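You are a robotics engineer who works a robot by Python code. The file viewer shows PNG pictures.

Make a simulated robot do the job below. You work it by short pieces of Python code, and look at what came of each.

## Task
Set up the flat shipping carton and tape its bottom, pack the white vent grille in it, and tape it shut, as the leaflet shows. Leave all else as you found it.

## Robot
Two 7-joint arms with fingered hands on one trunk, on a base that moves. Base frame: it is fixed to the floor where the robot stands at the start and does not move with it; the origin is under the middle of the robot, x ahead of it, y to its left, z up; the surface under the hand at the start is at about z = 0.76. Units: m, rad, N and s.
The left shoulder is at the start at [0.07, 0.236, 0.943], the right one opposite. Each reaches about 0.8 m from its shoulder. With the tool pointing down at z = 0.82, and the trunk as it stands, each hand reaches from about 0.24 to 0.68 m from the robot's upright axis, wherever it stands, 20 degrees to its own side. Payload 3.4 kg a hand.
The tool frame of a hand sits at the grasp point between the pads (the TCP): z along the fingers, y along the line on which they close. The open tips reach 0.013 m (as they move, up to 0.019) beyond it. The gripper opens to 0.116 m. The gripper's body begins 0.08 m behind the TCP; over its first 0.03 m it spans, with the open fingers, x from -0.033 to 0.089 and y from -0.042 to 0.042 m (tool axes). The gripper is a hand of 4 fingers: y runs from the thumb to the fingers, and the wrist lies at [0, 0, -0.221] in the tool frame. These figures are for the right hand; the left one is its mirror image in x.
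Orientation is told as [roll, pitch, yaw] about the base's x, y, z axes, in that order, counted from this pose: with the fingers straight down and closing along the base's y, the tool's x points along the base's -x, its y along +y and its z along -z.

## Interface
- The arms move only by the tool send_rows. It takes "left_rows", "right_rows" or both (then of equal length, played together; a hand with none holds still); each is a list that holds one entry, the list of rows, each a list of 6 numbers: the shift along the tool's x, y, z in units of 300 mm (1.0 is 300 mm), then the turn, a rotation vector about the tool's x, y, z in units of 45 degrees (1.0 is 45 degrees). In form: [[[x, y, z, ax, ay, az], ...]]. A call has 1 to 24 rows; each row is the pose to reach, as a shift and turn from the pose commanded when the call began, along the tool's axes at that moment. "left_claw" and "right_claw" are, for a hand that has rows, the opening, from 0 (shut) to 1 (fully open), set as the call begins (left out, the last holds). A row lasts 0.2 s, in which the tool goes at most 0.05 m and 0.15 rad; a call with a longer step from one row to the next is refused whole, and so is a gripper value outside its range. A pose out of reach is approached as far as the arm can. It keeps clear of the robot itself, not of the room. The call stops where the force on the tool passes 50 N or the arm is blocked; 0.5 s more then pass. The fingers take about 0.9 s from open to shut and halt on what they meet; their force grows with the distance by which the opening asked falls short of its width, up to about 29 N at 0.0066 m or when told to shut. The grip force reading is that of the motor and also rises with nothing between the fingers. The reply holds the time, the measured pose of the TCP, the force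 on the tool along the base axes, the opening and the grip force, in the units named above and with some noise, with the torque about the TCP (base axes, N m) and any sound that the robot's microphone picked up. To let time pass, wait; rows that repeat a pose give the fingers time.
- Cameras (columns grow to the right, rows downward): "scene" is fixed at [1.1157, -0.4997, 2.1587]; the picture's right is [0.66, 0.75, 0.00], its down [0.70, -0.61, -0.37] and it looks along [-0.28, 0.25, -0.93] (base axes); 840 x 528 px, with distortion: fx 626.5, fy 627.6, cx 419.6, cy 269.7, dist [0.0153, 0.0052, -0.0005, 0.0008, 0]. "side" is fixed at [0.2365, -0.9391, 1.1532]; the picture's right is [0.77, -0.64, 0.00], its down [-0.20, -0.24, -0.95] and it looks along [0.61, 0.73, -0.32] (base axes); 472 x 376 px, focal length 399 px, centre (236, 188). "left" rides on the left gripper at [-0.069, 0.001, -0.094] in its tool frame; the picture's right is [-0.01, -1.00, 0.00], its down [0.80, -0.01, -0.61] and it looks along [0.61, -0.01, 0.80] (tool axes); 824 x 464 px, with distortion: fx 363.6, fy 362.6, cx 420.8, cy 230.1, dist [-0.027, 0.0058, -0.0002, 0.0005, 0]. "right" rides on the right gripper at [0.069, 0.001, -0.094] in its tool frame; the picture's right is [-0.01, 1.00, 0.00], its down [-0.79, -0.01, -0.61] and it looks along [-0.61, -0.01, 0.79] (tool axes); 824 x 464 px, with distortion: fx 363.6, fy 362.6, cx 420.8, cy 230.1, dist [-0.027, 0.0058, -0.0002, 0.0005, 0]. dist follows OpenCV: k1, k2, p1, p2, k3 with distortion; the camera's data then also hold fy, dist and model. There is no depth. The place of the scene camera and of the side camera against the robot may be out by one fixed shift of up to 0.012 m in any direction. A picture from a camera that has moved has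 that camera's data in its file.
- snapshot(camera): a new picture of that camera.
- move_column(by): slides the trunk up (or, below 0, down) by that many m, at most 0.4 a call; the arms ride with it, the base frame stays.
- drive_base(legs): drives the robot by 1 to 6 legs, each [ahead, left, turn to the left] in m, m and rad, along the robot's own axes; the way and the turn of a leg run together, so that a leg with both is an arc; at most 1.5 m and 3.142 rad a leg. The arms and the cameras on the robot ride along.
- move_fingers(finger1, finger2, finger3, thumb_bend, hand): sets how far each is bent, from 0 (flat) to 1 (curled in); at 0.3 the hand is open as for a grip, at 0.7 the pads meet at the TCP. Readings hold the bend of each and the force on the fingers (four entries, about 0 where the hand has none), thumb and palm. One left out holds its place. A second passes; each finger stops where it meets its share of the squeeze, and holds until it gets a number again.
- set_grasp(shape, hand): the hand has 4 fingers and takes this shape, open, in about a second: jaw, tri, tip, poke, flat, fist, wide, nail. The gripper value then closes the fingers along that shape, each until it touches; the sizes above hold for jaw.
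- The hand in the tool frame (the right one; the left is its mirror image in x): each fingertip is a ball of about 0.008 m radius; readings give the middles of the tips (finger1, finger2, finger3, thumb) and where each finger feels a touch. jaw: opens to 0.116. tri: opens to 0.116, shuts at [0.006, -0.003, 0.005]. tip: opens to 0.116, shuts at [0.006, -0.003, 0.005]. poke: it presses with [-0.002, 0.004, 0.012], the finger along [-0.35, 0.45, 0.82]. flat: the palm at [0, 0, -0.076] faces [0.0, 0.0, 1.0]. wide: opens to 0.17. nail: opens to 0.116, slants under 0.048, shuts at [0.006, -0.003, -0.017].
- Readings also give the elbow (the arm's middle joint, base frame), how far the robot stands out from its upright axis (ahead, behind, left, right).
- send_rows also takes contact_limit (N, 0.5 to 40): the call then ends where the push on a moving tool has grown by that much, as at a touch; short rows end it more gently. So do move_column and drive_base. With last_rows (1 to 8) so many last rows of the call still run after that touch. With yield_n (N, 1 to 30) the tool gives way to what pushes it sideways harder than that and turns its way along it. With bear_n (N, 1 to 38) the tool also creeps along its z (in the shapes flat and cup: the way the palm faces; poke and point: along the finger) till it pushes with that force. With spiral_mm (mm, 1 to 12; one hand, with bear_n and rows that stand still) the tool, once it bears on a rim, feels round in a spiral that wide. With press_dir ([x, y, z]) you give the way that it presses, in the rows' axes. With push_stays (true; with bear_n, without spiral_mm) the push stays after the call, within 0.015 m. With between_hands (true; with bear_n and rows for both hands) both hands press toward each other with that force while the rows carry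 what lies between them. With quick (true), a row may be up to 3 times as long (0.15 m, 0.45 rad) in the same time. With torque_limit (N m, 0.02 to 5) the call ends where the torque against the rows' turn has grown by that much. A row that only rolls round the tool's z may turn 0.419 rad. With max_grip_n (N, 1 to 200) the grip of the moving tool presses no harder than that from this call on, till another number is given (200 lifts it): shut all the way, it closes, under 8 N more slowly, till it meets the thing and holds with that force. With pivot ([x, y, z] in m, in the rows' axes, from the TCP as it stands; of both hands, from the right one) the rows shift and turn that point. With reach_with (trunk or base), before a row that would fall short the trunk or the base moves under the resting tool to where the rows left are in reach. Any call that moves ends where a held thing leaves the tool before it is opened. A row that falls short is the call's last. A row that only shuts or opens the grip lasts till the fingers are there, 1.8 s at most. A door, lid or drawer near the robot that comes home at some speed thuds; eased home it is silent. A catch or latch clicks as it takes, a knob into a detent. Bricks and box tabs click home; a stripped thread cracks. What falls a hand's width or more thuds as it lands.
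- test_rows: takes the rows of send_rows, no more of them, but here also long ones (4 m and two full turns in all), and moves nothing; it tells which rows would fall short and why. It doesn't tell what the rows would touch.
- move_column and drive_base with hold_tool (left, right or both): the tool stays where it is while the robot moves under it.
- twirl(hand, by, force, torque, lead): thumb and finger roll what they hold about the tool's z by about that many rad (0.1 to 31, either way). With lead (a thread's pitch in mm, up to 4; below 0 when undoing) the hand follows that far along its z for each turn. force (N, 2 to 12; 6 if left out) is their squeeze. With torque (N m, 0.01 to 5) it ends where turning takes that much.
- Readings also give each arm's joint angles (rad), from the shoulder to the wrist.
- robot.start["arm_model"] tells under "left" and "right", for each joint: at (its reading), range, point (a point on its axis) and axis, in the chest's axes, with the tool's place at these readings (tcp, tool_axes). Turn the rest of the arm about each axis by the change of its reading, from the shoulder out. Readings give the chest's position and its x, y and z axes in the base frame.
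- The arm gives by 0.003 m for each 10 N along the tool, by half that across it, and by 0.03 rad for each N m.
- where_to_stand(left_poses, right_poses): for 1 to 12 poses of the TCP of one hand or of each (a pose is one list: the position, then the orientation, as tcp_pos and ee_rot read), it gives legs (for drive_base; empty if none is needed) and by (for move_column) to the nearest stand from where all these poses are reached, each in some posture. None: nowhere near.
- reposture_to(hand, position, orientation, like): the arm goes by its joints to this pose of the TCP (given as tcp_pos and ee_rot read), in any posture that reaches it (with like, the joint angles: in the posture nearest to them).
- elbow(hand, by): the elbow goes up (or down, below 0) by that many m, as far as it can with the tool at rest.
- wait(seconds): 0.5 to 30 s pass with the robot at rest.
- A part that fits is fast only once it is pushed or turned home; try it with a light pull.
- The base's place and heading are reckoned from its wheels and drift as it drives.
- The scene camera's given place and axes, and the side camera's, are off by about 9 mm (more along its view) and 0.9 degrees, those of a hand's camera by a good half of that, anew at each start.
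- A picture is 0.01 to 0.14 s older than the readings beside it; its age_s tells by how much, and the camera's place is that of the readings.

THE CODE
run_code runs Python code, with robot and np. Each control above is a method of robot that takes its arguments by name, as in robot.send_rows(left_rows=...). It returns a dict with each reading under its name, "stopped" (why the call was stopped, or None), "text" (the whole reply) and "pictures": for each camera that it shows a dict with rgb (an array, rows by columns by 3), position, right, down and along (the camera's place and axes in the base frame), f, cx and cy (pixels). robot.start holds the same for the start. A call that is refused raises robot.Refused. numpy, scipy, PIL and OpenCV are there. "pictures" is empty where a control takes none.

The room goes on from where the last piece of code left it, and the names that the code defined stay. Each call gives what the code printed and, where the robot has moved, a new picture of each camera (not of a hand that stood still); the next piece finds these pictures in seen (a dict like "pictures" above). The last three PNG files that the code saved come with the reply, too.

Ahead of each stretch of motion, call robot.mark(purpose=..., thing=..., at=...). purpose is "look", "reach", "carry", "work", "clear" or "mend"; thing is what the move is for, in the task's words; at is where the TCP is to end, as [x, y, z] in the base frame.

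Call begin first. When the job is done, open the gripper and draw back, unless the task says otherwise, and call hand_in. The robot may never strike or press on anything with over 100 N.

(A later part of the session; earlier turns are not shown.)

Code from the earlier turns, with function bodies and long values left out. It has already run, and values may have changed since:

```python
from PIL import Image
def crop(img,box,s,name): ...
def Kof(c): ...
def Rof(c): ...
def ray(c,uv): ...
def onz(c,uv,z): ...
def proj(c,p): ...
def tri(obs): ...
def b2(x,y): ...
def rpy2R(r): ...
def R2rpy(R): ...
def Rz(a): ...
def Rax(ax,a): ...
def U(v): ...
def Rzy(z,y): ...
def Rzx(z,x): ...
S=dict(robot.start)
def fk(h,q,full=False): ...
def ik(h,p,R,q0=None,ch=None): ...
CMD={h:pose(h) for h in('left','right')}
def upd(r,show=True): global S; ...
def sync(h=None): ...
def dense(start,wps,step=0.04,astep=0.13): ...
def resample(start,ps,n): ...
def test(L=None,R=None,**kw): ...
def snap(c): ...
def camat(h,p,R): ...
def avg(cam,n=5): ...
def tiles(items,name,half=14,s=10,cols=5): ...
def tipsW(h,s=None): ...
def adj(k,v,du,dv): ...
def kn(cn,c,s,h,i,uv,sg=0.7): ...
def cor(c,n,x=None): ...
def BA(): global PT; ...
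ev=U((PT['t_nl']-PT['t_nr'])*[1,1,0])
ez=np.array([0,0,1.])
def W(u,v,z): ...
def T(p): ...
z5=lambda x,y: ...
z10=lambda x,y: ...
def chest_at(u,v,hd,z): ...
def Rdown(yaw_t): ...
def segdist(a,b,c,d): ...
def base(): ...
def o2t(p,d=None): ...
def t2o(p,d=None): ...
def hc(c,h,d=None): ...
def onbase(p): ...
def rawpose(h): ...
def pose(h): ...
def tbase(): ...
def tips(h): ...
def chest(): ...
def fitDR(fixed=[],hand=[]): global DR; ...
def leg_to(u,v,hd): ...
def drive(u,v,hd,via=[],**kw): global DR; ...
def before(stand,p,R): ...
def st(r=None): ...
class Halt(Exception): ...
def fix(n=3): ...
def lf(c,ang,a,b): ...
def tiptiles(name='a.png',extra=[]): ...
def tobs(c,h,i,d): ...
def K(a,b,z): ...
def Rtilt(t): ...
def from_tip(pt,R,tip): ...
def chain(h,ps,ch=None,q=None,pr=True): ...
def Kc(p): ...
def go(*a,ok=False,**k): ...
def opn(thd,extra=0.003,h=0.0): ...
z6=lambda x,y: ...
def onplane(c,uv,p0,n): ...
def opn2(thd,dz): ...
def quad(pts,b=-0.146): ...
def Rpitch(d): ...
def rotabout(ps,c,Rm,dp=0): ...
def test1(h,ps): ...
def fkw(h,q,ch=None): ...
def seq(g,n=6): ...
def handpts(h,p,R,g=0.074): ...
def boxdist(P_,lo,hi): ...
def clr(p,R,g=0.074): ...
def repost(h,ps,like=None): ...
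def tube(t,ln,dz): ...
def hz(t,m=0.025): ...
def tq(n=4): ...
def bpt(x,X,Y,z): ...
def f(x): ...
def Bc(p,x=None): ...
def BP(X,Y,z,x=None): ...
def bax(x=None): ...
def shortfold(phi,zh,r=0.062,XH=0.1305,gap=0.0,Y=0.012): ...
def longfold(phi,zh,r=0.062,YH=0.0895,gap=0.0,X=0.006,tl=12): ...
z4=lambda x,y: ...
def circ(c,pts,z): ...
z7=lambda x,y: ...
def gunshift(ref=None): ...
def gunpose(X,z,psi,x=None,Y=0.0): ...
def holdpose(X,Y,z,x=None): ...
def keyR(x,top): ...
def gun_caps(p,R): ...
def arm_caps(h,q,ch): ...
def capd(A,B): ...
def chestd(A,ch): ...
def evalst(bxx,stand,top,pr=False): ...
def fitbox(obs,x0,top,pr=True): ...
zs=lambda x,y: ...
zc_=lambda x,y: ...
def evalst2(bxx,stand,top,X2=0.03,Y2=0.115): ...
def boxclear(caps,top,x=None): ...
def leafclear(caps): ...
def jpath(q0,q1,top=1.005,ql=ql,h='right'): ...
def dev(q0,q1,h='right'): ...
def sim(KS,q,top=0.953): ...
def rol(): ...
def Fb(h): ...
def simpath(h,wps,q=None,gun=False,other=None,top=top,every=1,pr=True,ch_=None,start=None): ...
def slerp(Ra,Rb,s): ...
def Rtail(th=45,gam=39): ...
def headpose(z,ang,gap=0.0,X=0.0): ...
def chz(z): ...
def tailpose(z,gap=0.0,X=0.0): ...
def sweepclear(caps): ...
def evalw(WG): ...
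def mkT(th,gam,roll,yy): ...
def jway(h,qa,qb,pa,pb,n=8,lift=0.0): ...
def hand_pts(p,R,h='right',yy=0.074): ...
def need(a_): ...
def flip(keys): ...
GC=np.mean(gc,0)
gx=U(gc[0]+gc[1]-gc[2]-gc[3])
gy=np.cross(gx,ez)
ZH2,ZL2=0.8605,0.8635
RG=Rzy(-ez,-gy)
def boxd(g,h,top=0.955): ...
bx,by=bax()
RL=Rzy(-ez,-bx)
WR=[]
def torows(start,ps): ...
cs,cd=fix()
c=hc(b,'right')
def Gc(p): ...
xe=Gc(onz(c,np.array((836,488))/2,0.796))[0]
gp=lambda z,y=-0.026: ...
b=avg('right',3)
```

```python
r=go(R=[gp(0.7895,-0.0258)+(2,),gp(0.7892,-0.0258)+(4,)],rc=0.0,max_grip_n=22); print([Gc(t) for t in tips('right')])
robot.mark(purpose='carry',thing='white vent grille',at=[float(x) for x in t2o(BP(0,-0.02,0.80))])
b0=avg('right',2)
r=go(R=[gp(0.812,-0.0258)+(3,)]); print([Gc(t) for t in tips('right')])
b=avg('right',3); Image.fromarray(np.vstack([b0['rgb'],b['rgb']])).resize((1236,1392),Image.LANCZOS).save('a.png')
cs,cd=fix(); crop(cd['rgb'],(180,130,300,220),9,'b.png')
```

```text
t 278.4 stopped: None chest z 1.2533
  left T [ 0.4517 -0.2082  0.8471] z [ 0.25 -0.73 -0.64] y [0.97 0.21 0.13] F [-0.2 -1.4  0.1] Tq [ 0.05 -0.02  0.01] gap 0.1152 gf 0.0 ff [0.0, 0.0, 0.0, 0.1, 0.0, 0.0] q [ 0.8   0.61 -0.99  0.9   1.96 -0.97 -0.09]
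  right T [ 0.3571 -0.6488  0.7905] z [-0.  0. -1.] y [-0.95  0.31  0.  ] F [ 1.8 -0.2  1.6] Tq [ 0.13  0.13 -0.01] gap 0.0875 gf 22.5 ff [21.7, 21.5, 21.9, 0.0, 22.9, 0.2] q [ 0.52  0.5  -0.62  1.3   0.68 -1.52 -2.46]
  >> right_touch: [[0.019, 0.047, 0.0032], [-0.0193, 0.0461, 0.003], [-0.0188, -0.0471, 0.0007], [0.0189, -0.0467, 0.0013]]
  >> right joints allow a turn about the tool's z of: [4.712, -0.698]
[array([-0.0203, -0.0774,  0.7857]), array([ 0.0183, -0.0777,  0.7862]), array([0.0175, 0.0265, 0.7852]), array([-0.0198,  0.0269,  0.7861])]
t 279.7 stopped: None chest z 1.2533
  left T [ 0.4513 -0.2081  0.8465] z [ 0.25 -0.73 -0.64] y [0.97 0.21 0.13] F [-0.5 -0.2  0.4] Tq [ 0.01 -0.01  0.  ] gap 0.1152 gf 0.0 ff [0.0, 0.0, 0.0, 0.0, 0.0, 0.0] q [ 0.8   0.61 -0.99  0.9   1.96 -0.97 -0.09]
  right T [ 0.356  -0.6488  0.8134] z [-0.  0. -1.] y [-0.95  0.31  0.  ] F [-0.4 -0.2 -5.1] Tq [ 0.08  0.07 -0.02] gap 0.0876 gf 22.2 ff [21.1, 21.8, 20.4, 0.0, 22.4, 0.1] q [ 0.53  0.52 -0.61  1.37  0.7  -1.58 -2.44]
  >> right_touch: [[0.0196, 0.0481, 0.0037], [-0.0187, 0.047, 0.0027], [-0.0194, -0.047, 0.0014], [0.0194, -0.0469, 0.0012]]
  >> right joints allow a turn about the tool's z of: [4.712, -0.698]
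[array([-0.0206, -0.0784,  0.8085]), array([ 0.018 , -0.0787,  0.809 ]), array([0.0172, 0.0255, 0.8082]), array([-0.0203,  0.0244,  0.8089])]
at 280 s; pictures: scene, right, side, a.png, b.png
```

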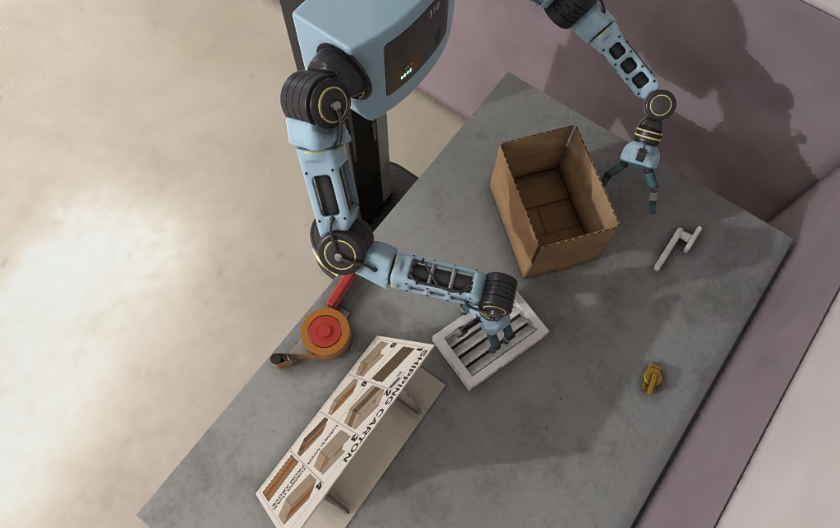

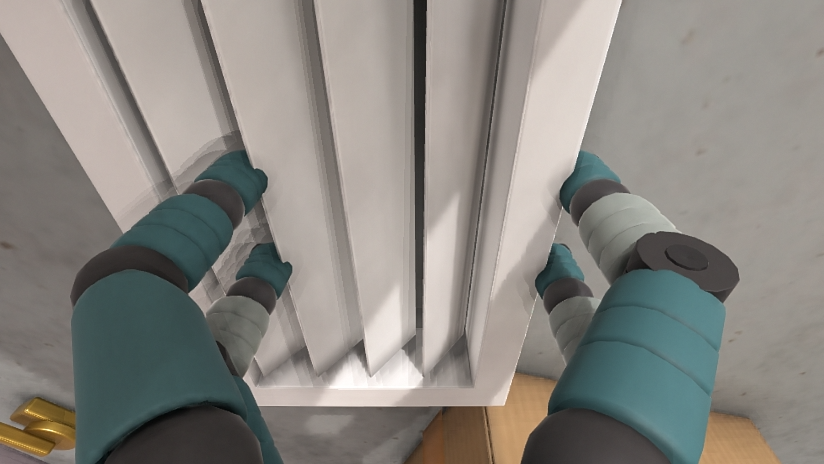

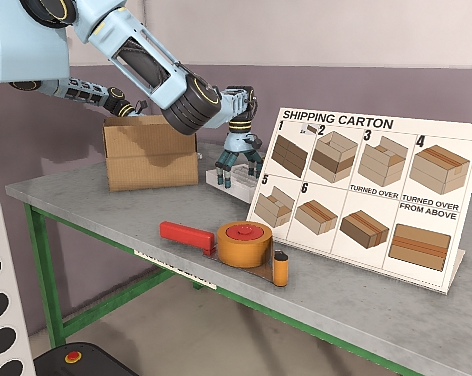

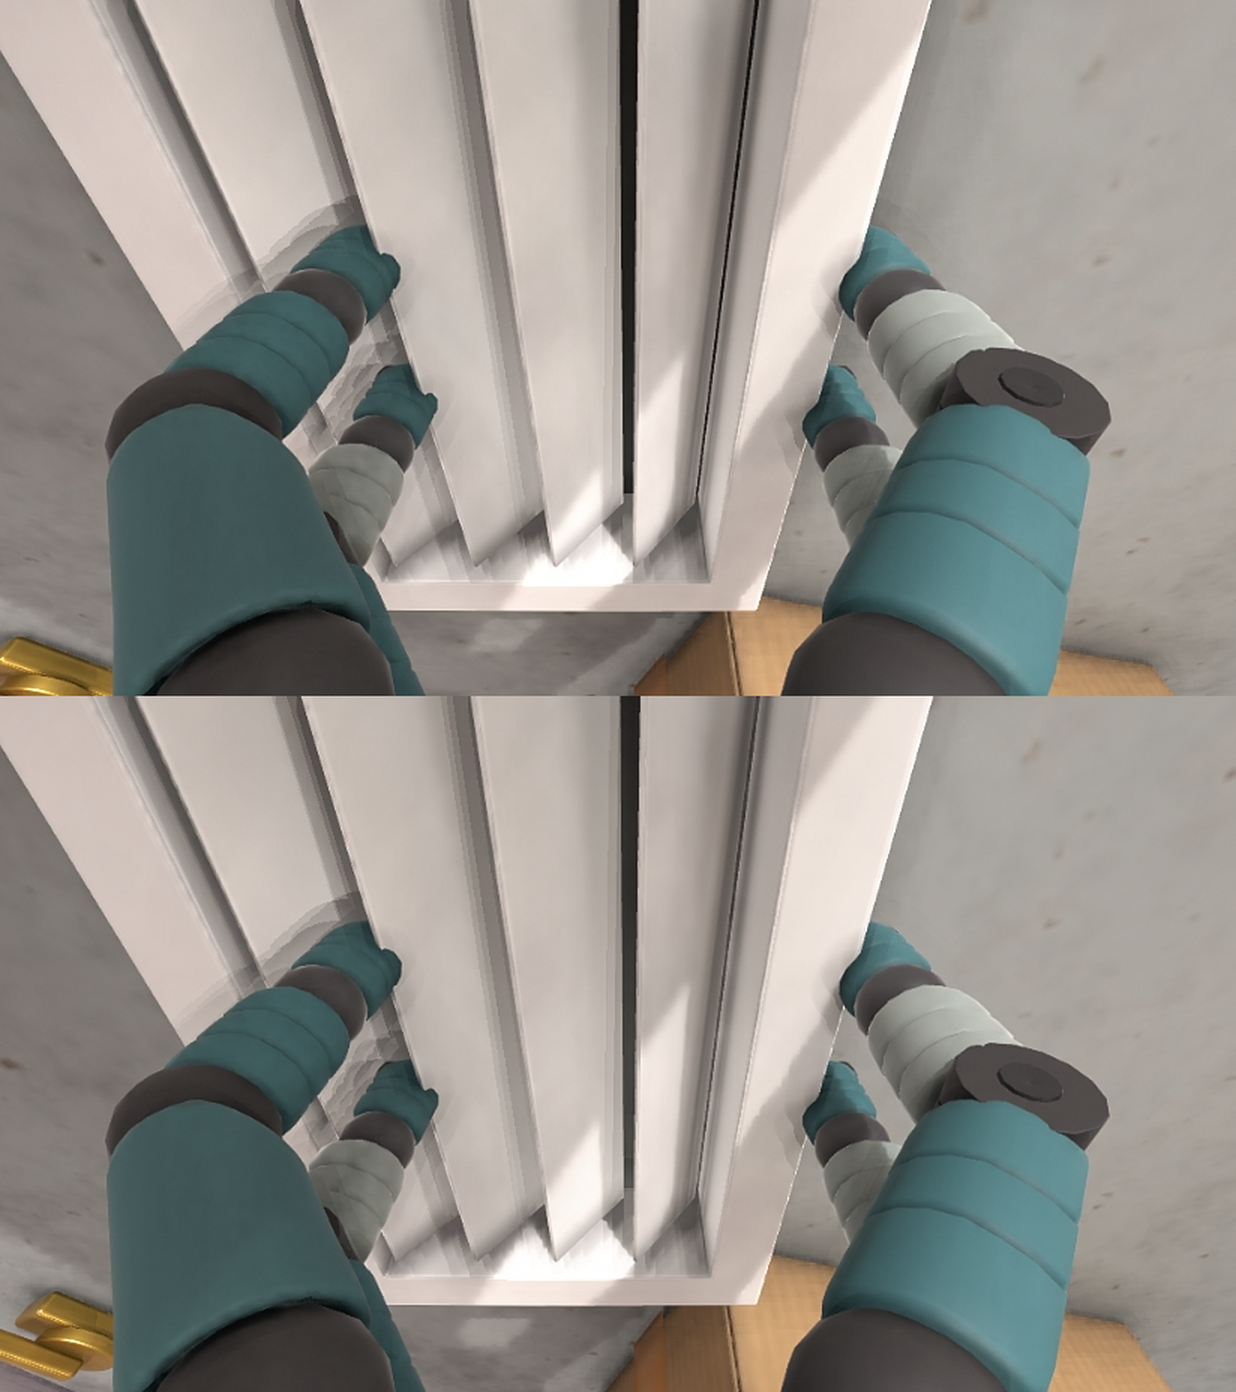

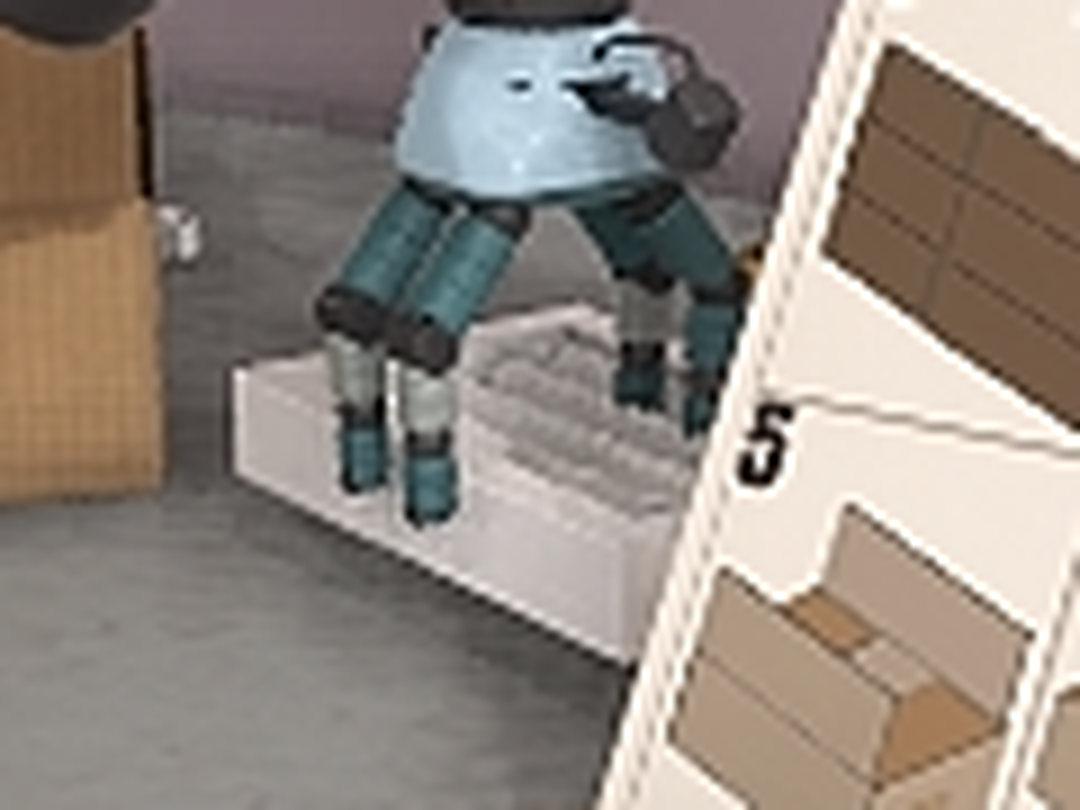

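```python
VGR=b
RB=Rzy(-ez,by); ch=chest()
def grille_pts(p,R): return np.array([p+R@[x,y,z] for x in np.linspace(-0.111,0.111,7) for y in np.linspace(-0.093,0.048,5) for z in(-0.006,0.031)])
p0=CMD['right'][0]
above=(BP(0,0.0125,1.003),RB)
WC=[(np.r_[p0[:2],0.92]+ev*0.005,RG),(np.r_[p0[:2],0.995]+ev*0.018,slerp(RG,RB,0.08)),(W(0.355,-0.53,1.015),slerp(RG,RB,0.42)),(W(0.335,-0.39,1.015),slerp(RG,RB,0.88)),above]
print([ (round(boxdist(np.array([Bc(x) for x in grille_pts(*g)]),np.array([-0.134,-0.095,0]),np.array([0.134,0.095,0.956])),3),round(leafclear([(x,x+1e-4,0) for x in np.r_[grille_pts(*g),hand_pts(*g)]]),3)) for g in dense(CMD['right'],WC)])
qL=np.array(S['left_joint angles'])
o=simpath('right',WC+[(BP(0,0.0125,0.797),RB)],every=3,other=arm_caps('left',qL,ch),top=0.956)
t=test(R=WC+[(BP(0,0.0125,0.797),RB)])
```

```text
[(np.float64(0.046), np.float64(0.072)), (np.float64(0.045), np.float64(0.062)), (np.float64(0.043), np.float64(0.061)), (np.float64(0.033), np.float64(0.059)), (np.float64(0.026), np.float64(0.054)), (np.float64(0.019), np.float64(0.061)), (np.float64(0.023), np.float64(0.064)), (np.float64(0.023), np.float64(0.079)), (np.float64(0.025), np.float64(0.102)), (np.float64(0.028), np.float64(0.131)), (np.float64(0.028), np.float64(0.158)), (np.float64(0.028), np.float64(0.19)), (np.float64(0.028), np.float64(0.223)), (np.float64(0.028), np.float64(0.248)), (np.float64(0.028), np.float64(0.265)), (np.float64(0.028), np.float64(0.275)), (np.float64(0.028), np.float64(0.28)), (np.float64(0.022), np.float64(0.305)), (np.float64(0.016), np.float64(0.334))]
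0 [ 0.357 -0.646  0.848] [ 0.55  0.54 -0.59  1.45  0.72 -1.68 -2.4 ] 0.0 leaf/box/chest/other [0.071 0.121 0.325 0.385]
3 [ 0.357 -0.636  0.957] [ 0.68  0.55 -0.51  1.63  0.8  -1.96 -2.25] 0.0 leaf/box/chest/other [0.072 0.12  0.294 0.39 ]
6 [ 0.356 -0.59   1.003] [ 0.88  0.56 -0.71  1.66  0.98 -1.99 -1.71] 0.0 leaf/box/chest/other [0.144 0.093 0.292 0.344]
9 [ 0.355 -0.53   1.015] [ 0.98  0.45 -0.83  1.62  1.02 -1.99 -1.18] 0.0 leaf/box/chest/other [0.149 0.069 0.273 0.277]
12 [ 0.346 -0.47   1.015] [ 1.02  0.31 -0.9   1.57  0.99 -1.99 -0.7 ] 0.0 leaf/box/chest/other [0.154 0.066 0.256 0.217]
15 [ 0.338 -0.41   1.015] [ 1.04  0.14 -0.94  1.48  0.94 -1.99 -0.25] 0.0 leaf/box/chest/other [0.175 0.066 0.25  0.164]
18 [ 0.325 -0.317  1.003] [ 1.06 -0.14 -0.98  1.23  0.82 -1.93  0.15] 0.0 leaf/box/chest/other [0.236 0.054 0.248 0.092]
21 [ 0.325 -0.317  0.9  ] [ 0.93 -0.13 -1.09  1.11  0.74 -1.7   0.09] 0.0 leaf/box/chest/other [ 0.234 -0.033  0.251  0.059]
24 [ 0.325 -0.317  0.797] [ 0.84 -0.22 -1.16  0.78  0.69 -1.41 -0.01] 0.0 leaf/box/chest/other [ 0.261 -0.045  0.281  0.042]
every row is in reach
right fingertips at the last pose, as now bent (base frame): [[0.821, 0.249, 0.792], [0.856, 0.234, 0.792], [0.814, 0.138, 0.793], [0.78, 0.155, 0.793]]
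at 280 s; pictures: scene, side
```

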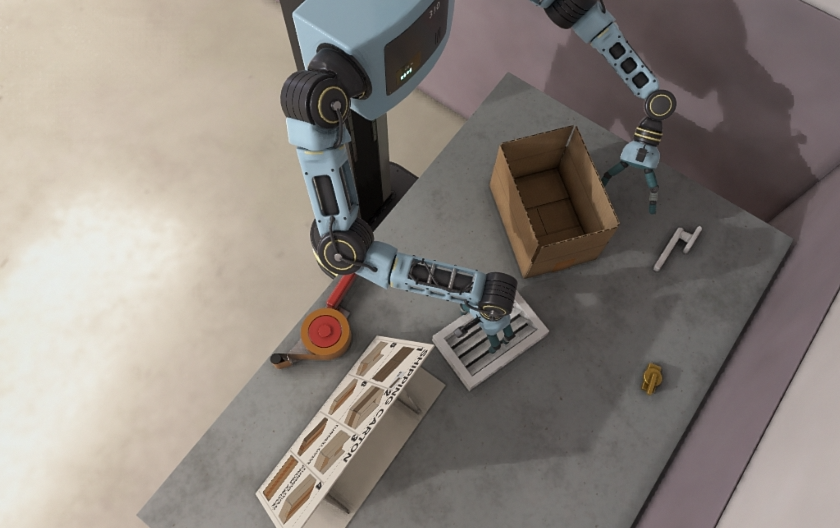

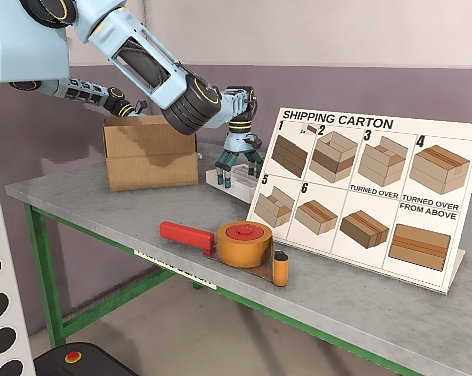

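```python
WC[1]=(np.r_[p0[:2],1.0]+ev*0.012,slerp(RG,RB,0.04))
r=go(R=WC,step=0.035,astep=0.12)
b=avg('right',3); Image.fromarray(np.vstack([VGR['rgb'],b['rgb']])).resize((1236,1392),Image.LANCZOS).save('a.png')
cs,cd=fix(); crop(cs['rgb'],(470,90,650,290),5,'b.png'); crop(cd['rgb'],(80,70,220,200),7,'c.png')
```

```text
t 286.2 stopped: None chest z 1.2527
  left T [ 0.4521 -0.2076  0.847 ] z [ 0.25 -0.73 -0.64] y [0.97 0.21 0.13] F [-0.1 -0.4 -1.2] Tq [ 0.02 -0.   -0.02] gap 0.1152 gf 0.0 ff [0.0, 0.0, 0.0, 0.1, 0.1, 0.0] q [ 0.8   0.61 -0.99  0.91  1.96 -0.97 -0.08]
  right T [ 0.3258 -0.3186  1.0018] z [ 0. -0. -1.] y [0.61 0.8  0.  ] F [ 0.2 -0.3 -4.6] Tq [ 0.1  -0.03  0.02] gap 0.0881 gf 21.7 ff [21.6, 21.6, 20.4, 0.1, 22.8, 0.0] q [ 1.25 -0.04 -1.24  1.25  1.15 -1.77  0.27]
  >> right_touch: [[0.0189, 0.0479, 0.0033], [-0.0188, 0.0474, 0.003], [-0.0193, -0.0465, 0.0006], [0.019, -0.047, 0.0011]]
  >> right joints allow a turn about the tool's z of: [2.967, -3.316]
at 286 s; pictures: scene, right, side, a.png, b.png, c.png
```

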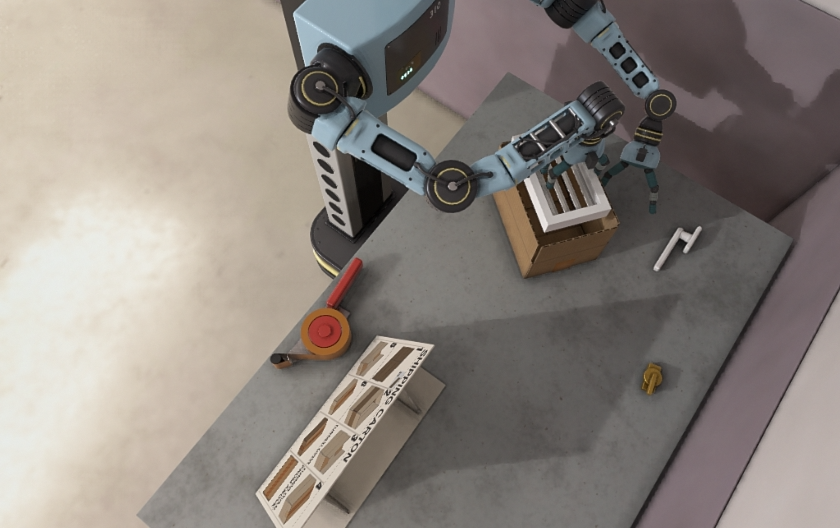

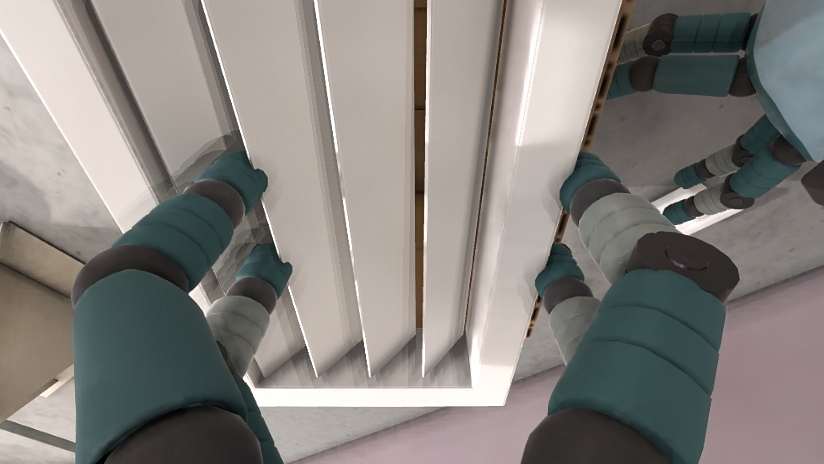

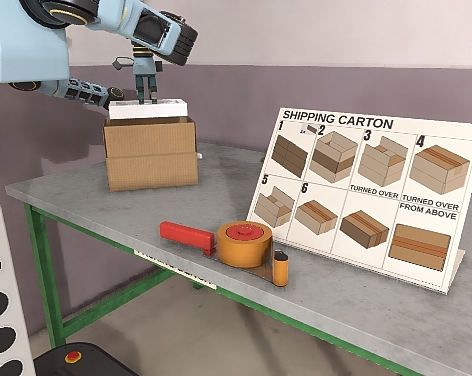

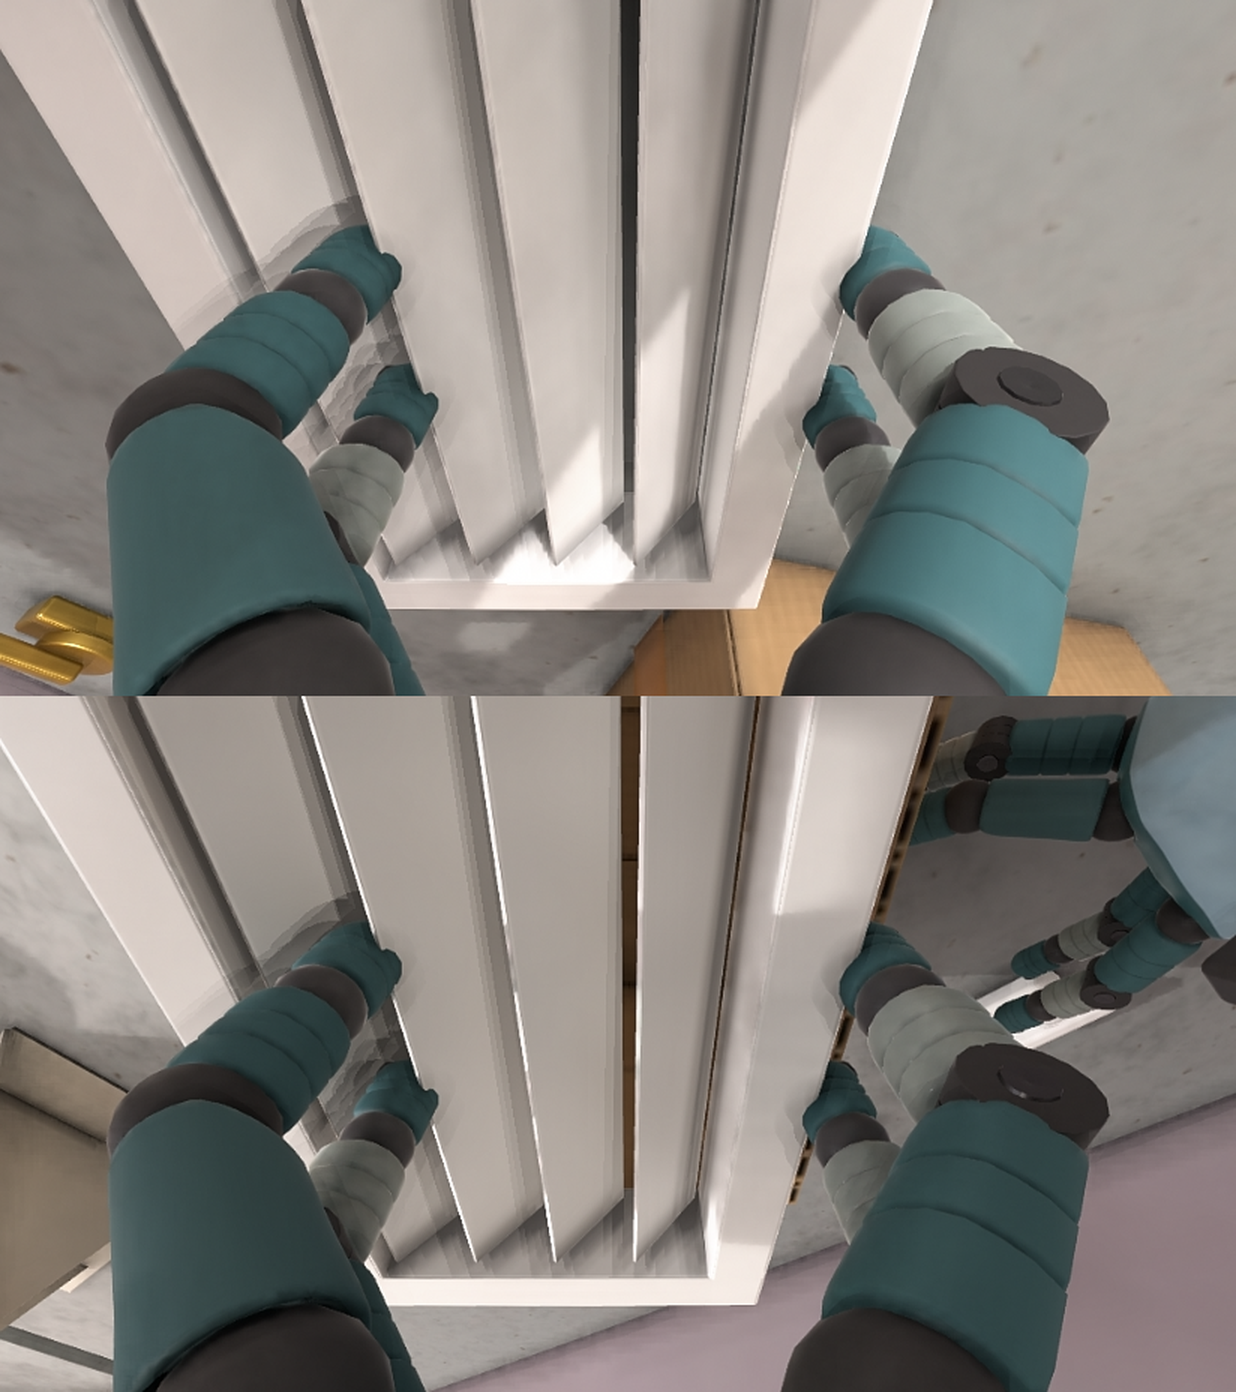

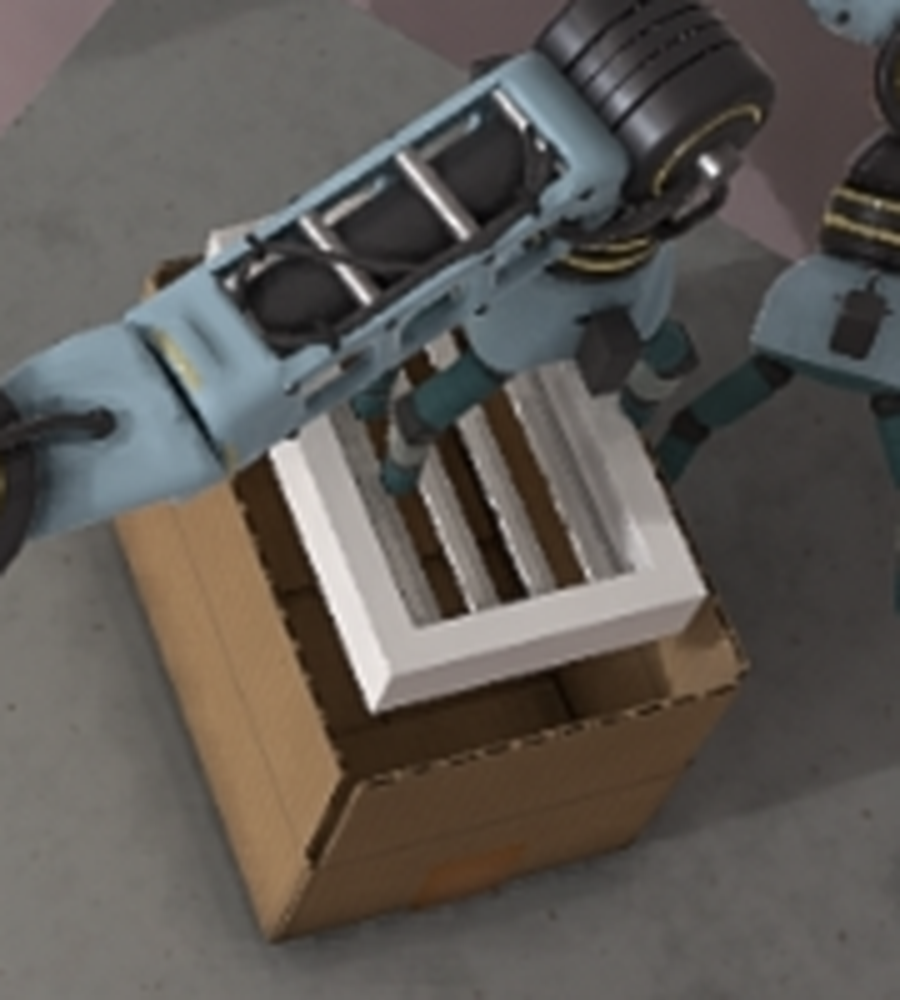

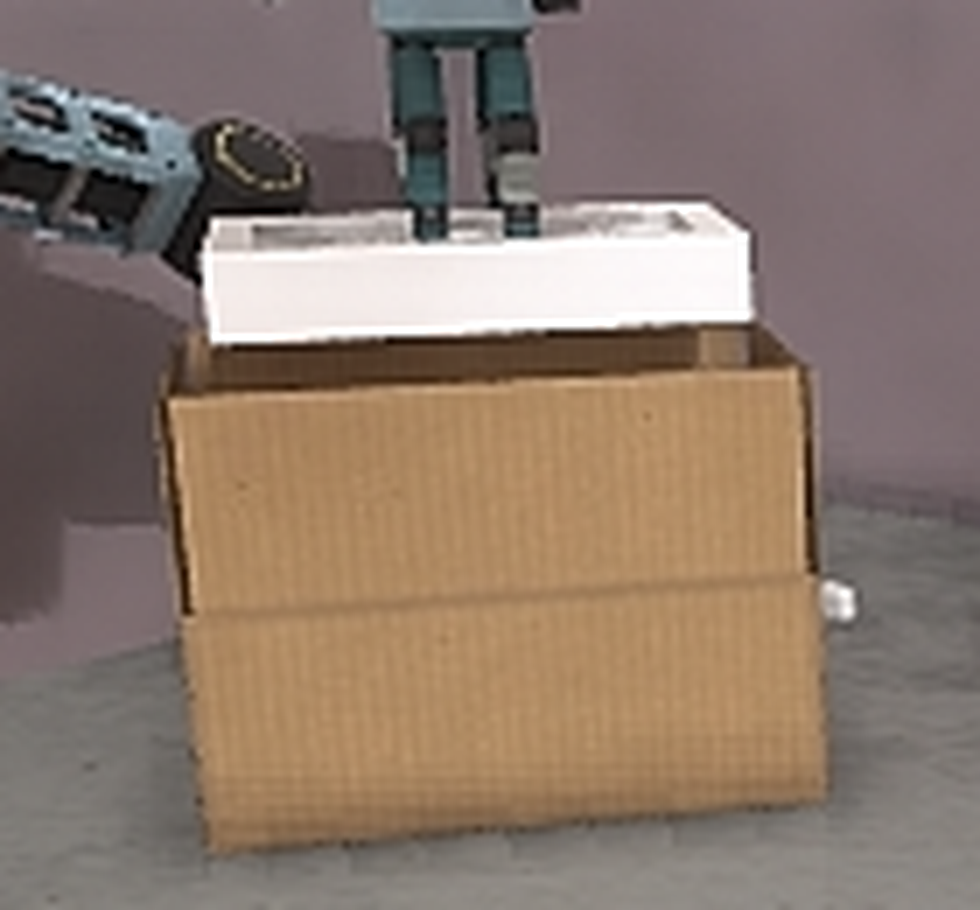

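```python
zt=pose('right')[0][2]+0.0055
for x,y in[(387,672),(705,592),(212,230)]: print('grille top',Bc(onz(cs,(470+x/5,90+y/5),zt)).round(4))
print('grille bottom',Bc(onz(cs,(470+375/5,90+712/5),zt-0.036)).round(4))
for x,y in[(343,768),(358,784),(742,683),(746,665),(152,272)]: print('flap',Bc(onz(cs,(470+x/5,90+y/5),0.952)).round(4))
c=hc(b,'right')
for uv in[(629,2),(529,337)]: print('far flap by hand cam',Bc(onz(c,uv,0.952)).round(4))
for uv in[(622,0),(505,405)]: print('grille far edge',Bc(onz(c,uv,zt)).round(4))
for uv in[(0,28),(120,232)]: print('grille near edge',Bc(onz(c,uv,zt)).round(4))
for x,y,Y in[(205,250,-0.08),(750,232,-0.08)]: print('side grille',Bc(onplane(cd,(80+x/7,70+y/7),BP(0,Y,0),by)).round(4))
for x,y in[(170,400),(800,368)]: print('side flap',Bc(onplane(cd,(80+x/7,70+y/7),BP(0,-0.091,0),by)).round(4))
```

```text
grille top [-0.1069 -0.0775  1.0073]
grille top [-0.1088  0.0612  1.0073]
grille top [ 0.1111 -0.0771  1.0073]
grille bottom [-0.1089 -0.0758  0.9713]
flap [-0.1223 -0.0911  0.952 ]
flap [-0.1309 -0.0875  0.952 ]
flap [-0.1319  0.0863  0.952 ]
flap [-0.1245  0.0912  0.952 ]
flap [ 0.1296 -0.0904  0.952 ]
far flap by hand cam [0.0623 0.0893 0.952 ]
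far flap by hand cam [-0.1281  0.0885  0.952 ]
grille far edge [0.0673 0.0603 1.0073]
grille far edge [-0.1095  0.0596  1.0073]
grille near edge [ 0.0626 -0.0799  1.0073]
grille near edge [ 0.0035 -0.0817  1.0073]
side grille [ 0.1081 -0.08    1.0085]
side grille [-0.1103 -0.08    1.0074]
side flap [ 0.1272 -0.091   0.9512]
side flap [-0.1273 -0.091   0.9514]
at 286 s; pictures: none, as the robot has not moved
```

```python
bp=lambda z,Y=0.0115:(BP(0,Y,z),RB)
robot.mark(purpose='carry',thing='white vent grille',at=[float(x) for x in t2o(bp(0.797)[0])])
r=go(R=[bp(0.975)+(2,),bp(0.83)+(5,),bp(0.808)+(2,)],show=False); print(Bc(pose('right')[0]),Fb('right'),r.get('heard'))
assert abs(Fb('right')[2]+4.8)<2.5
r=go(R=[bp(0.790)+(5,)],contact_limit=4.0,ok=True); print(Bc(pose('right')[0]),Fb('right'))
```

```text
[-0.0018  0.0121  0.8087] [-0.4 -0.4 -4.3] None
t 290.7 stopped: stopped in row 5 (right hand): the force on the tool changed by as much as was asked; the commanded pose now lies on the row's line, as far along as the tool got chest z 1.2531
  left T [ 0.452  -0.2072  0.8469] z [ 0.25 -0.73 -0.64] y [0.97 0.21 0.13] F [ 0.5 -0.3  0.3] Tq [-0.02 -0.04  0.01] gap 0.1152 gf 0.0 ff [0.1, 0.0, 0.0, 0.0, 0.0, 0.0] q [ 0.8   0.61 -0.99  0.9   1.96 -0.97 -0.08]
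  right T [ 0.327  -0.3181  0.7988] z [ 0. -0. -1.] y [ 0.61  0.79 -0.  ] F [-0.6 -0.2 -3. ] Tq [ 0.11 -0.12 -0.01] gap 0.0875 gf 21.6 ff [21.5, 21.5, 20.5, 0.1, 22.5, 0.0] q [ 0.97 -0.16 -1.43  0.82  0.97 -1.34  0.09]
  >> right_touch: [[0.0192, 0.0482, 0.0039], [-0.0186, 0.0467, 0.0026], [-0.019, -0.0469, 0.0012], [0.019, -0.0477, 0.0007]]
  >> right joints allow a turn about the tool's z of: [2.967, -3.142]
  >> stopped in row 5 (right hand): the force on the tool changed by as much as was asked; the commanded pose now lies on the row's line, as far along as the tool got
[-0.0018  0.0127  0.7988] [ 0.3 -0.5 -3. ]
at 291 s; pictures: scene, right, side
```

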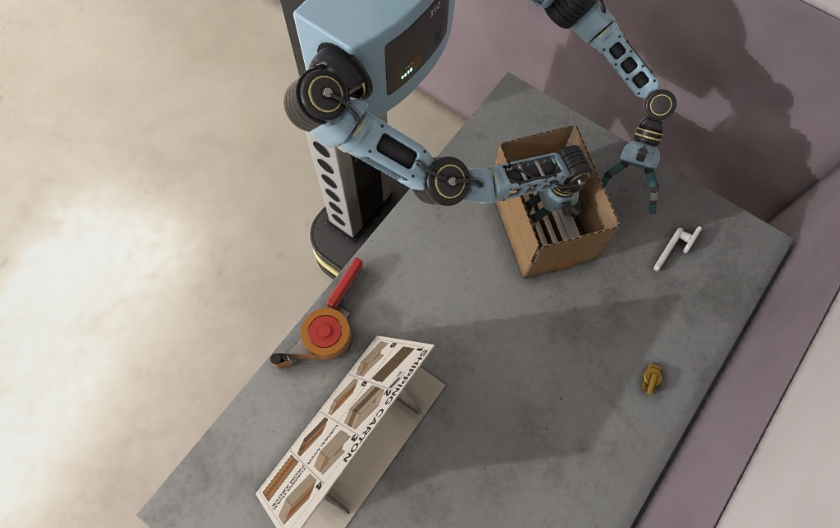

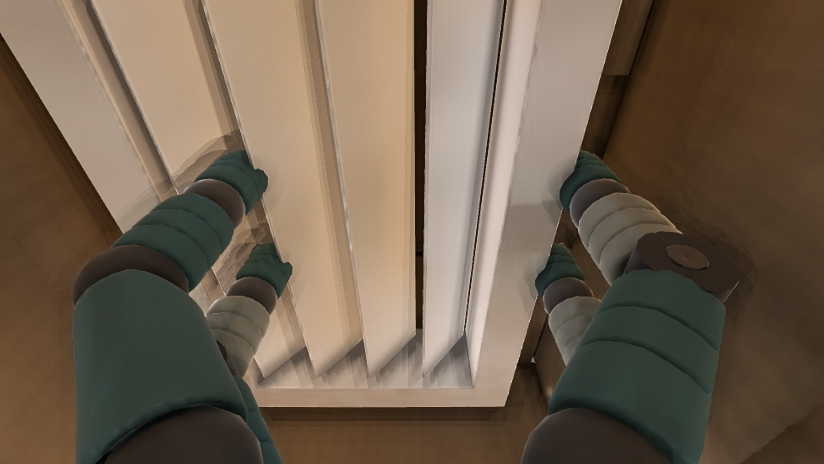

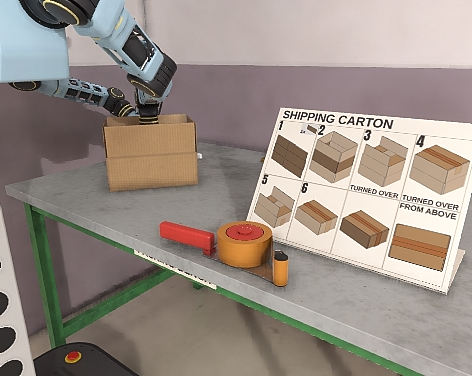

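```python
RR2=Rzy(-ez,-bx)
def sfold(phi,r=0.062,XH=0.1305,gap=0.0,tl=0,tr=0,zh=ZH2,Y=0.008):
    f=np.radians(phi); X=XH-r*np.sin(f)+(0.0095+gap)*np.cos(f); z=zh+r*np.cos(f)+(0.0095+gap)*np.sin(f)
    Rl=Rax(bx,tl)@RL; Rr=Rax(bx,-tr)@RR2
    k=np.sin(f)
    return from_tip(BP(X,Y,z+0.019*np.sin(np.radians(tl))*k),Rl,[0,0.066,0.005]),from_tip(BP(-X,-Y,z+0.019*np.sin(np.radians(tr))*k),Rr,[0,-0.066,0.005])
print((Rax(bx,10)@RL)[:,2]@by,(Rax(bx,-10)@RR2)[:,2]@by)
def lfold(phi,r=0.062,YH=0.0895,gap=0.0,X=0.009,tl=12,zh=ZL2):
    f=np.radians(phi); Y=YH-r*np.sin(f)+(0.0098+gap)*np.cos(f); z=zh+r*np.cos(f)+(0.0098+gap)*np.sin(f)
    Rl=Rax(bx,-tl*max(0,1-phi/75))@RL
    return from_tip(BP(X,Y,z),Rl,[-0.019,0.066,0.005]),from_tip(BP(-X,-Y,z),RR2,[0.019,-0.066,0.005])
print('RL x.by',RL[:,0]@by,'RR2 x.by',RR2[:,0]@by)
for cz in(1.253,1.29):
  c_=chz(cz)
  for tl,tr in[(0,0),(8,8),(12,12)]:
    ql_=[0.9,1.3,-1.28,2.3,1.2,-1.45,0.42]; qr_=[1.2,0.3,-1.3,0.8,1.2,-1.5,1.2]; o=[]
    for ph,gp_ in[(0,0.015),(45,0),(90,0),(126,0)]:
        Lp,Rp=sfold(ph,gap=gp_,tl=tl,tr=tr); ql_,el,_=ik('left',*Lp,ql_,c_); qr_,er,_=ik('right',*Rp,qr_,c_); o.append((round(float(ql_[3]),2),round(float(el),3),round(float(qr_[3]),2),round(float(er),3)))
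    print(cz,tl,tr,o)
  for ph,gp_ in[(0,0.015),(45,0),(90,0)]:
    Lp,Rp=lfold(ph,gap=gp_); ql_,el,_=ik('left',*Lp,ql_,c_); qr_,er,_=ik('right',*Rp,qr_,c_); print(' long',ph,ql_.round(2),round(el,4),qr_.round(2),round(er,4),round(capd(arm_caps('left',ql_,c_)[:3],arm_caps('right',qr_,c_)[:3]),3))
```

```text
-0.17364817766693033 0.17364817766693033
RL x.by 0.9999999999999999 RR2 x.by 0.9999999999999999
1.253 0 0 [(2.47, 0.0, 0.2, 0.007), (2.25, 0.0, 0.69, 0.0), (2.09, 0.0, 0.73, 0.0), (2.03, 0.0, 0.47, 0.0)]
1.253 8 8 [(2.41, 0.0, 0.55, 0.0), (2.2, 0.0, 0.98, 0.0), (2.04, 0.0, 1.0, 0.0), (1.98, 0.0, 0.85, 0.0)]
1.253 12 12 [(2.37, 0.0, 0.73, 0.0), (2.17, 0.0, 1.08, 0.0), (2.01, 0.0, 1.1, 0.0), (1.95, 0.0, 0.97, 0.0)]
 long 0 [ 1.14  0.8  -1.36  1.81  1.06 -1.61  0.34] 0.0 [ 1.1   0.56 -1.33  1.76  1.18 -1.62  1.79] 0.0 0.166
 long 45 [ 1.08  0.75 -1.35  1.87  1.12 -1.59  0.43] 0.0 [ 1.14  0.33 -1.36  1.47  1.16 -1.59  1.74] 0.0 0.095
 long 90 [ 1.    0.72 -1.37  1.81  1.12 -1.49  0.42] 0.0 [ 1.1   0.21 -1.39  1.27  1.12 -1.5   1.67] 0.0 0.077
1.29 0 0 [(2.4, 0.0, 0.2, 0.011), (2.18, 0.0, 0.55, 0.0), (2.01, 0.0, 0.54, 0.0), (1.93, 0.0, 0.2, 0.004)]
1.29 8 8 [(2.34, 0.0, 0.33, 0.0), (2.13, 0.0, 0.89, 0.0), (1.96, 0.0, 0.89, 0.0), (1.88, 0.0, 0.67, 0.0)]
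1.29 12 12 [(2.3, 0.0, 0.61, 0.0), (2.1, 0.0, 1.0, 0.0), (1.93, 0.0, 1.0, 0.0), (1.85, 0.0, 0.82, 0.0)]
 long 0 [ 1.08  0.78 -1.39  1.76  1.   -1.54  0.34] 0.0 [ 1.05  0.54 -1.37  1.71  1.12 -1.55  1.77] 0.0 0.166
 long 45 [ 1.02  0.73 -1.38  1.81  1.06 -1.52  0.41] 0.0 [ 1.08  0.31 -1.38  1.41  1.11 -1.52  1.71] 0.0 0.095
 long 90 [ 0.95  0.69 -1.4   1.73  1.06 -1.42  0.4 ] 0.0 [ 1.05  0.18 -1.42  1.18  1.08 -1.42  1.64] 0.0 0.077
at 291 s; pictures: none, as the robot has not moved
```

```python
TL,TR=8,10
Lp,Rp=sfold(0,gap=0.012,tl=TL,tr=TR)
pl,Rl=CMD['left']; pr,Rr=CMD['right']
WL=[(BP(0.03,0.19,0.92),slerp(Rl,Lp[1],0.35),4),(BP(0.215,0.185,0.94),slerp(Rl,Lp[1],0.85),5),(BP(0.238,0.09,0.935),Lp[1],4),(BP(0.232,0.02,0.93),Lp[1],4),Lp+(2,)]
WR1=[(pr,Rr,2),(pr+ez*0.004-by*0.001,Rr,1),(pr+ez*0.02-by*0.002,Rr,1),(BP(0,0.003,0.89),Rr,2)]
WR2=[(BP(-0.005,0,0.985),slerp(Rr,Rp[1],0.05),3),(BP(-0.10,-0.005,0.998),slerp(Rr,Rp[1],0.5),6),(BP(-0.215,-0.015,0.985),slerp(Rr,Rp[1],0.95),6),(Rp[0]+ez*0.03-bx*0.005,Rp[1],2),Rp+(2,)]
print('L',[round(boxd(g,'left'),3) for g in dense(CMD['left'],WL)])
print('R',[round(boxd(g,'right'),3) for g in dense(WR1[-1][:2],WR2)])
t=test(L=[(pl,Rl,6)]+WL,R=WR1+WR2)
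```

```text
L [np.float64(0.015), np.float64(0.02), np.float64(0.026), np.float64(0.033), np.float64(0.036), np.float64(0.049), np.float64(0.083), np.float64(0.078), np.float64(0.071), np.float64(0.046), np.float64(0.026), np.float64(0.025), np.float64(0.032), np.float64(0.03), np.float64(0.029), np.float64(0.028), np.float64(0.026), np.float64(0.019), np.float64(0.012)]
R [np.float64(0.0), np.float64(0.0), np.float64(0.019), np.float64(0.021), np.float64(0.022), np.float64(0.023), np.float64(0.025), np.float64(0.026), np.float64(0.028), np.float64(0.025), np.float64(0.023), np.float64(0.021), np.float64(0.018), np.float64(0.016), np.float64(0.019), np.float64(0.014), np.float64(0.017), np.float64(0.014), np.float64(0.012)]
every row is in reach
left fingertips at the last pose, as now bent (base frame): [[0.669, 0.232, 0.925], [0.684, 0.266, 0.92], [0.563, 0.319, 0.92], [0.548, 0.285, 0.925]]
right fingertips at the last pose, as now bent (base frame): [[1.062, 0.083, 0.925], [1.047, 0.049, 0.919], [0.952, 0.091, 0.919], [0.968, 0.125, 0.926]]
at 291 s; pictures: scene, side
```

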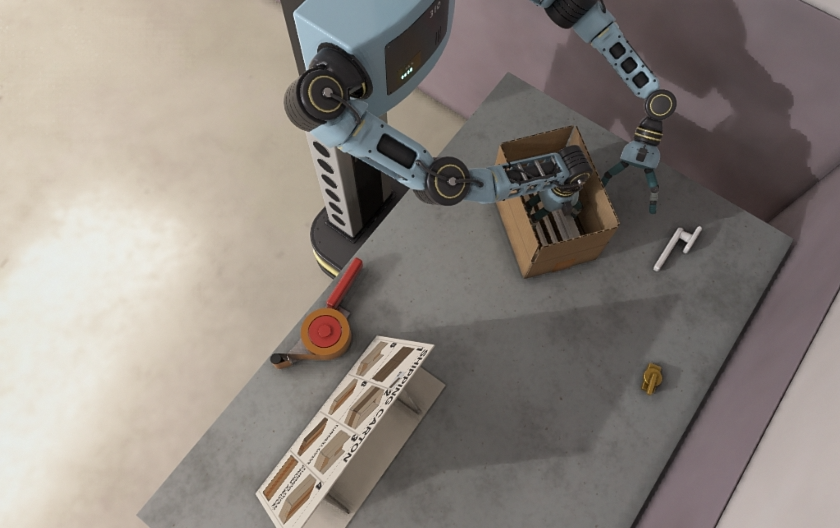

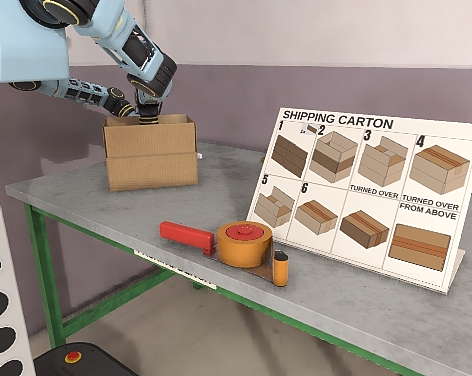

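```python
robot.mark(purpose='clear',thing='white vent grille',at=[float(x) for x in t2o(BP(0,0.003,0.985))])
r=go(R=WR1,rc=0.59,show=False); print(S['right_finger_gap'],Fb('right'),S['right_finger forces'],r.get('heard'))
assert abs(Fb('right')[2])<2
Image.fromarray(snap('right')['rgb']).save('b.png')
robot.mark(purpose='reach',thing='carton top short flaps',at=[float(x) for x in t2o(Rp[0])])
r=go(L=WL,R=WR2,rc=0.683,max_grip_n=200)
cs,cd=fix(); crop(cs['rgb'],(450,90,690,300),5,'a.png')
print([Bc(t).round(4) for t in tips('right')]); print([Bc(t).round(4) for t in tips('left')])
```

```text
0.0999 [ 0.  -0.2  0.5] [0.1, 0.0, 0.1, 0.0, 0.0, 0.0] None
t 298.2 stopped: None chest z 1.2522
  left T [ 0.151  -0.1892  0.9279] z [-0.09 -0.11 -0.99] y [ 0.79 -0.61 -0.  ] F [ 0.4 -0.5  0.1] Tq [-0.   -0.02  0.01] gap 0.1152 gf 0.2 ff [0.1, 0.0, 0.2, 0.1, 0.1, 0.0] q [ 0.86  1.24 -1.26  2.41  1.28 -1.42  0.48]
  right T [ 0.4836 -0.4676  0.9268] z [ 0.1   0.14 -0.99] y [ 0.79 -0.61 -0.  ] F [-0.1  0.3 -0.3] Tq [-0.   -0.02  0.02] gap 0.1158 gf 0.1 ff [0.1, 0.1, 0.0, 0.1, 0.1, 0.0] q [ 1.16  0.08 -0.96  0.73  0.95 -1.44  1.15]
  >> left joints allow a turn about the tool's z of: [3.491, -2.443]
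  >> right joints allow a turn about the tool's z of: [1.92, -4.189]
[array([-0.2829,  0.0085,  0.9249]), array([-0.2831, -0.028 ,  0.9191]), array([-0.1506, -0.0283,  0.9198]), array([-0.1515,  0.008 ,  0.9253])]
[array([ 0.1504, -0.0123,  0.9254]), array([0.1501, 0.0257, 0.9197]), array([0.2828, 0.0261, 0.9198]), array([ 0.283 , -0.0109,  0.9272])]
at 298 s; pictures: scene, right, left, side, b.png, a.png
```

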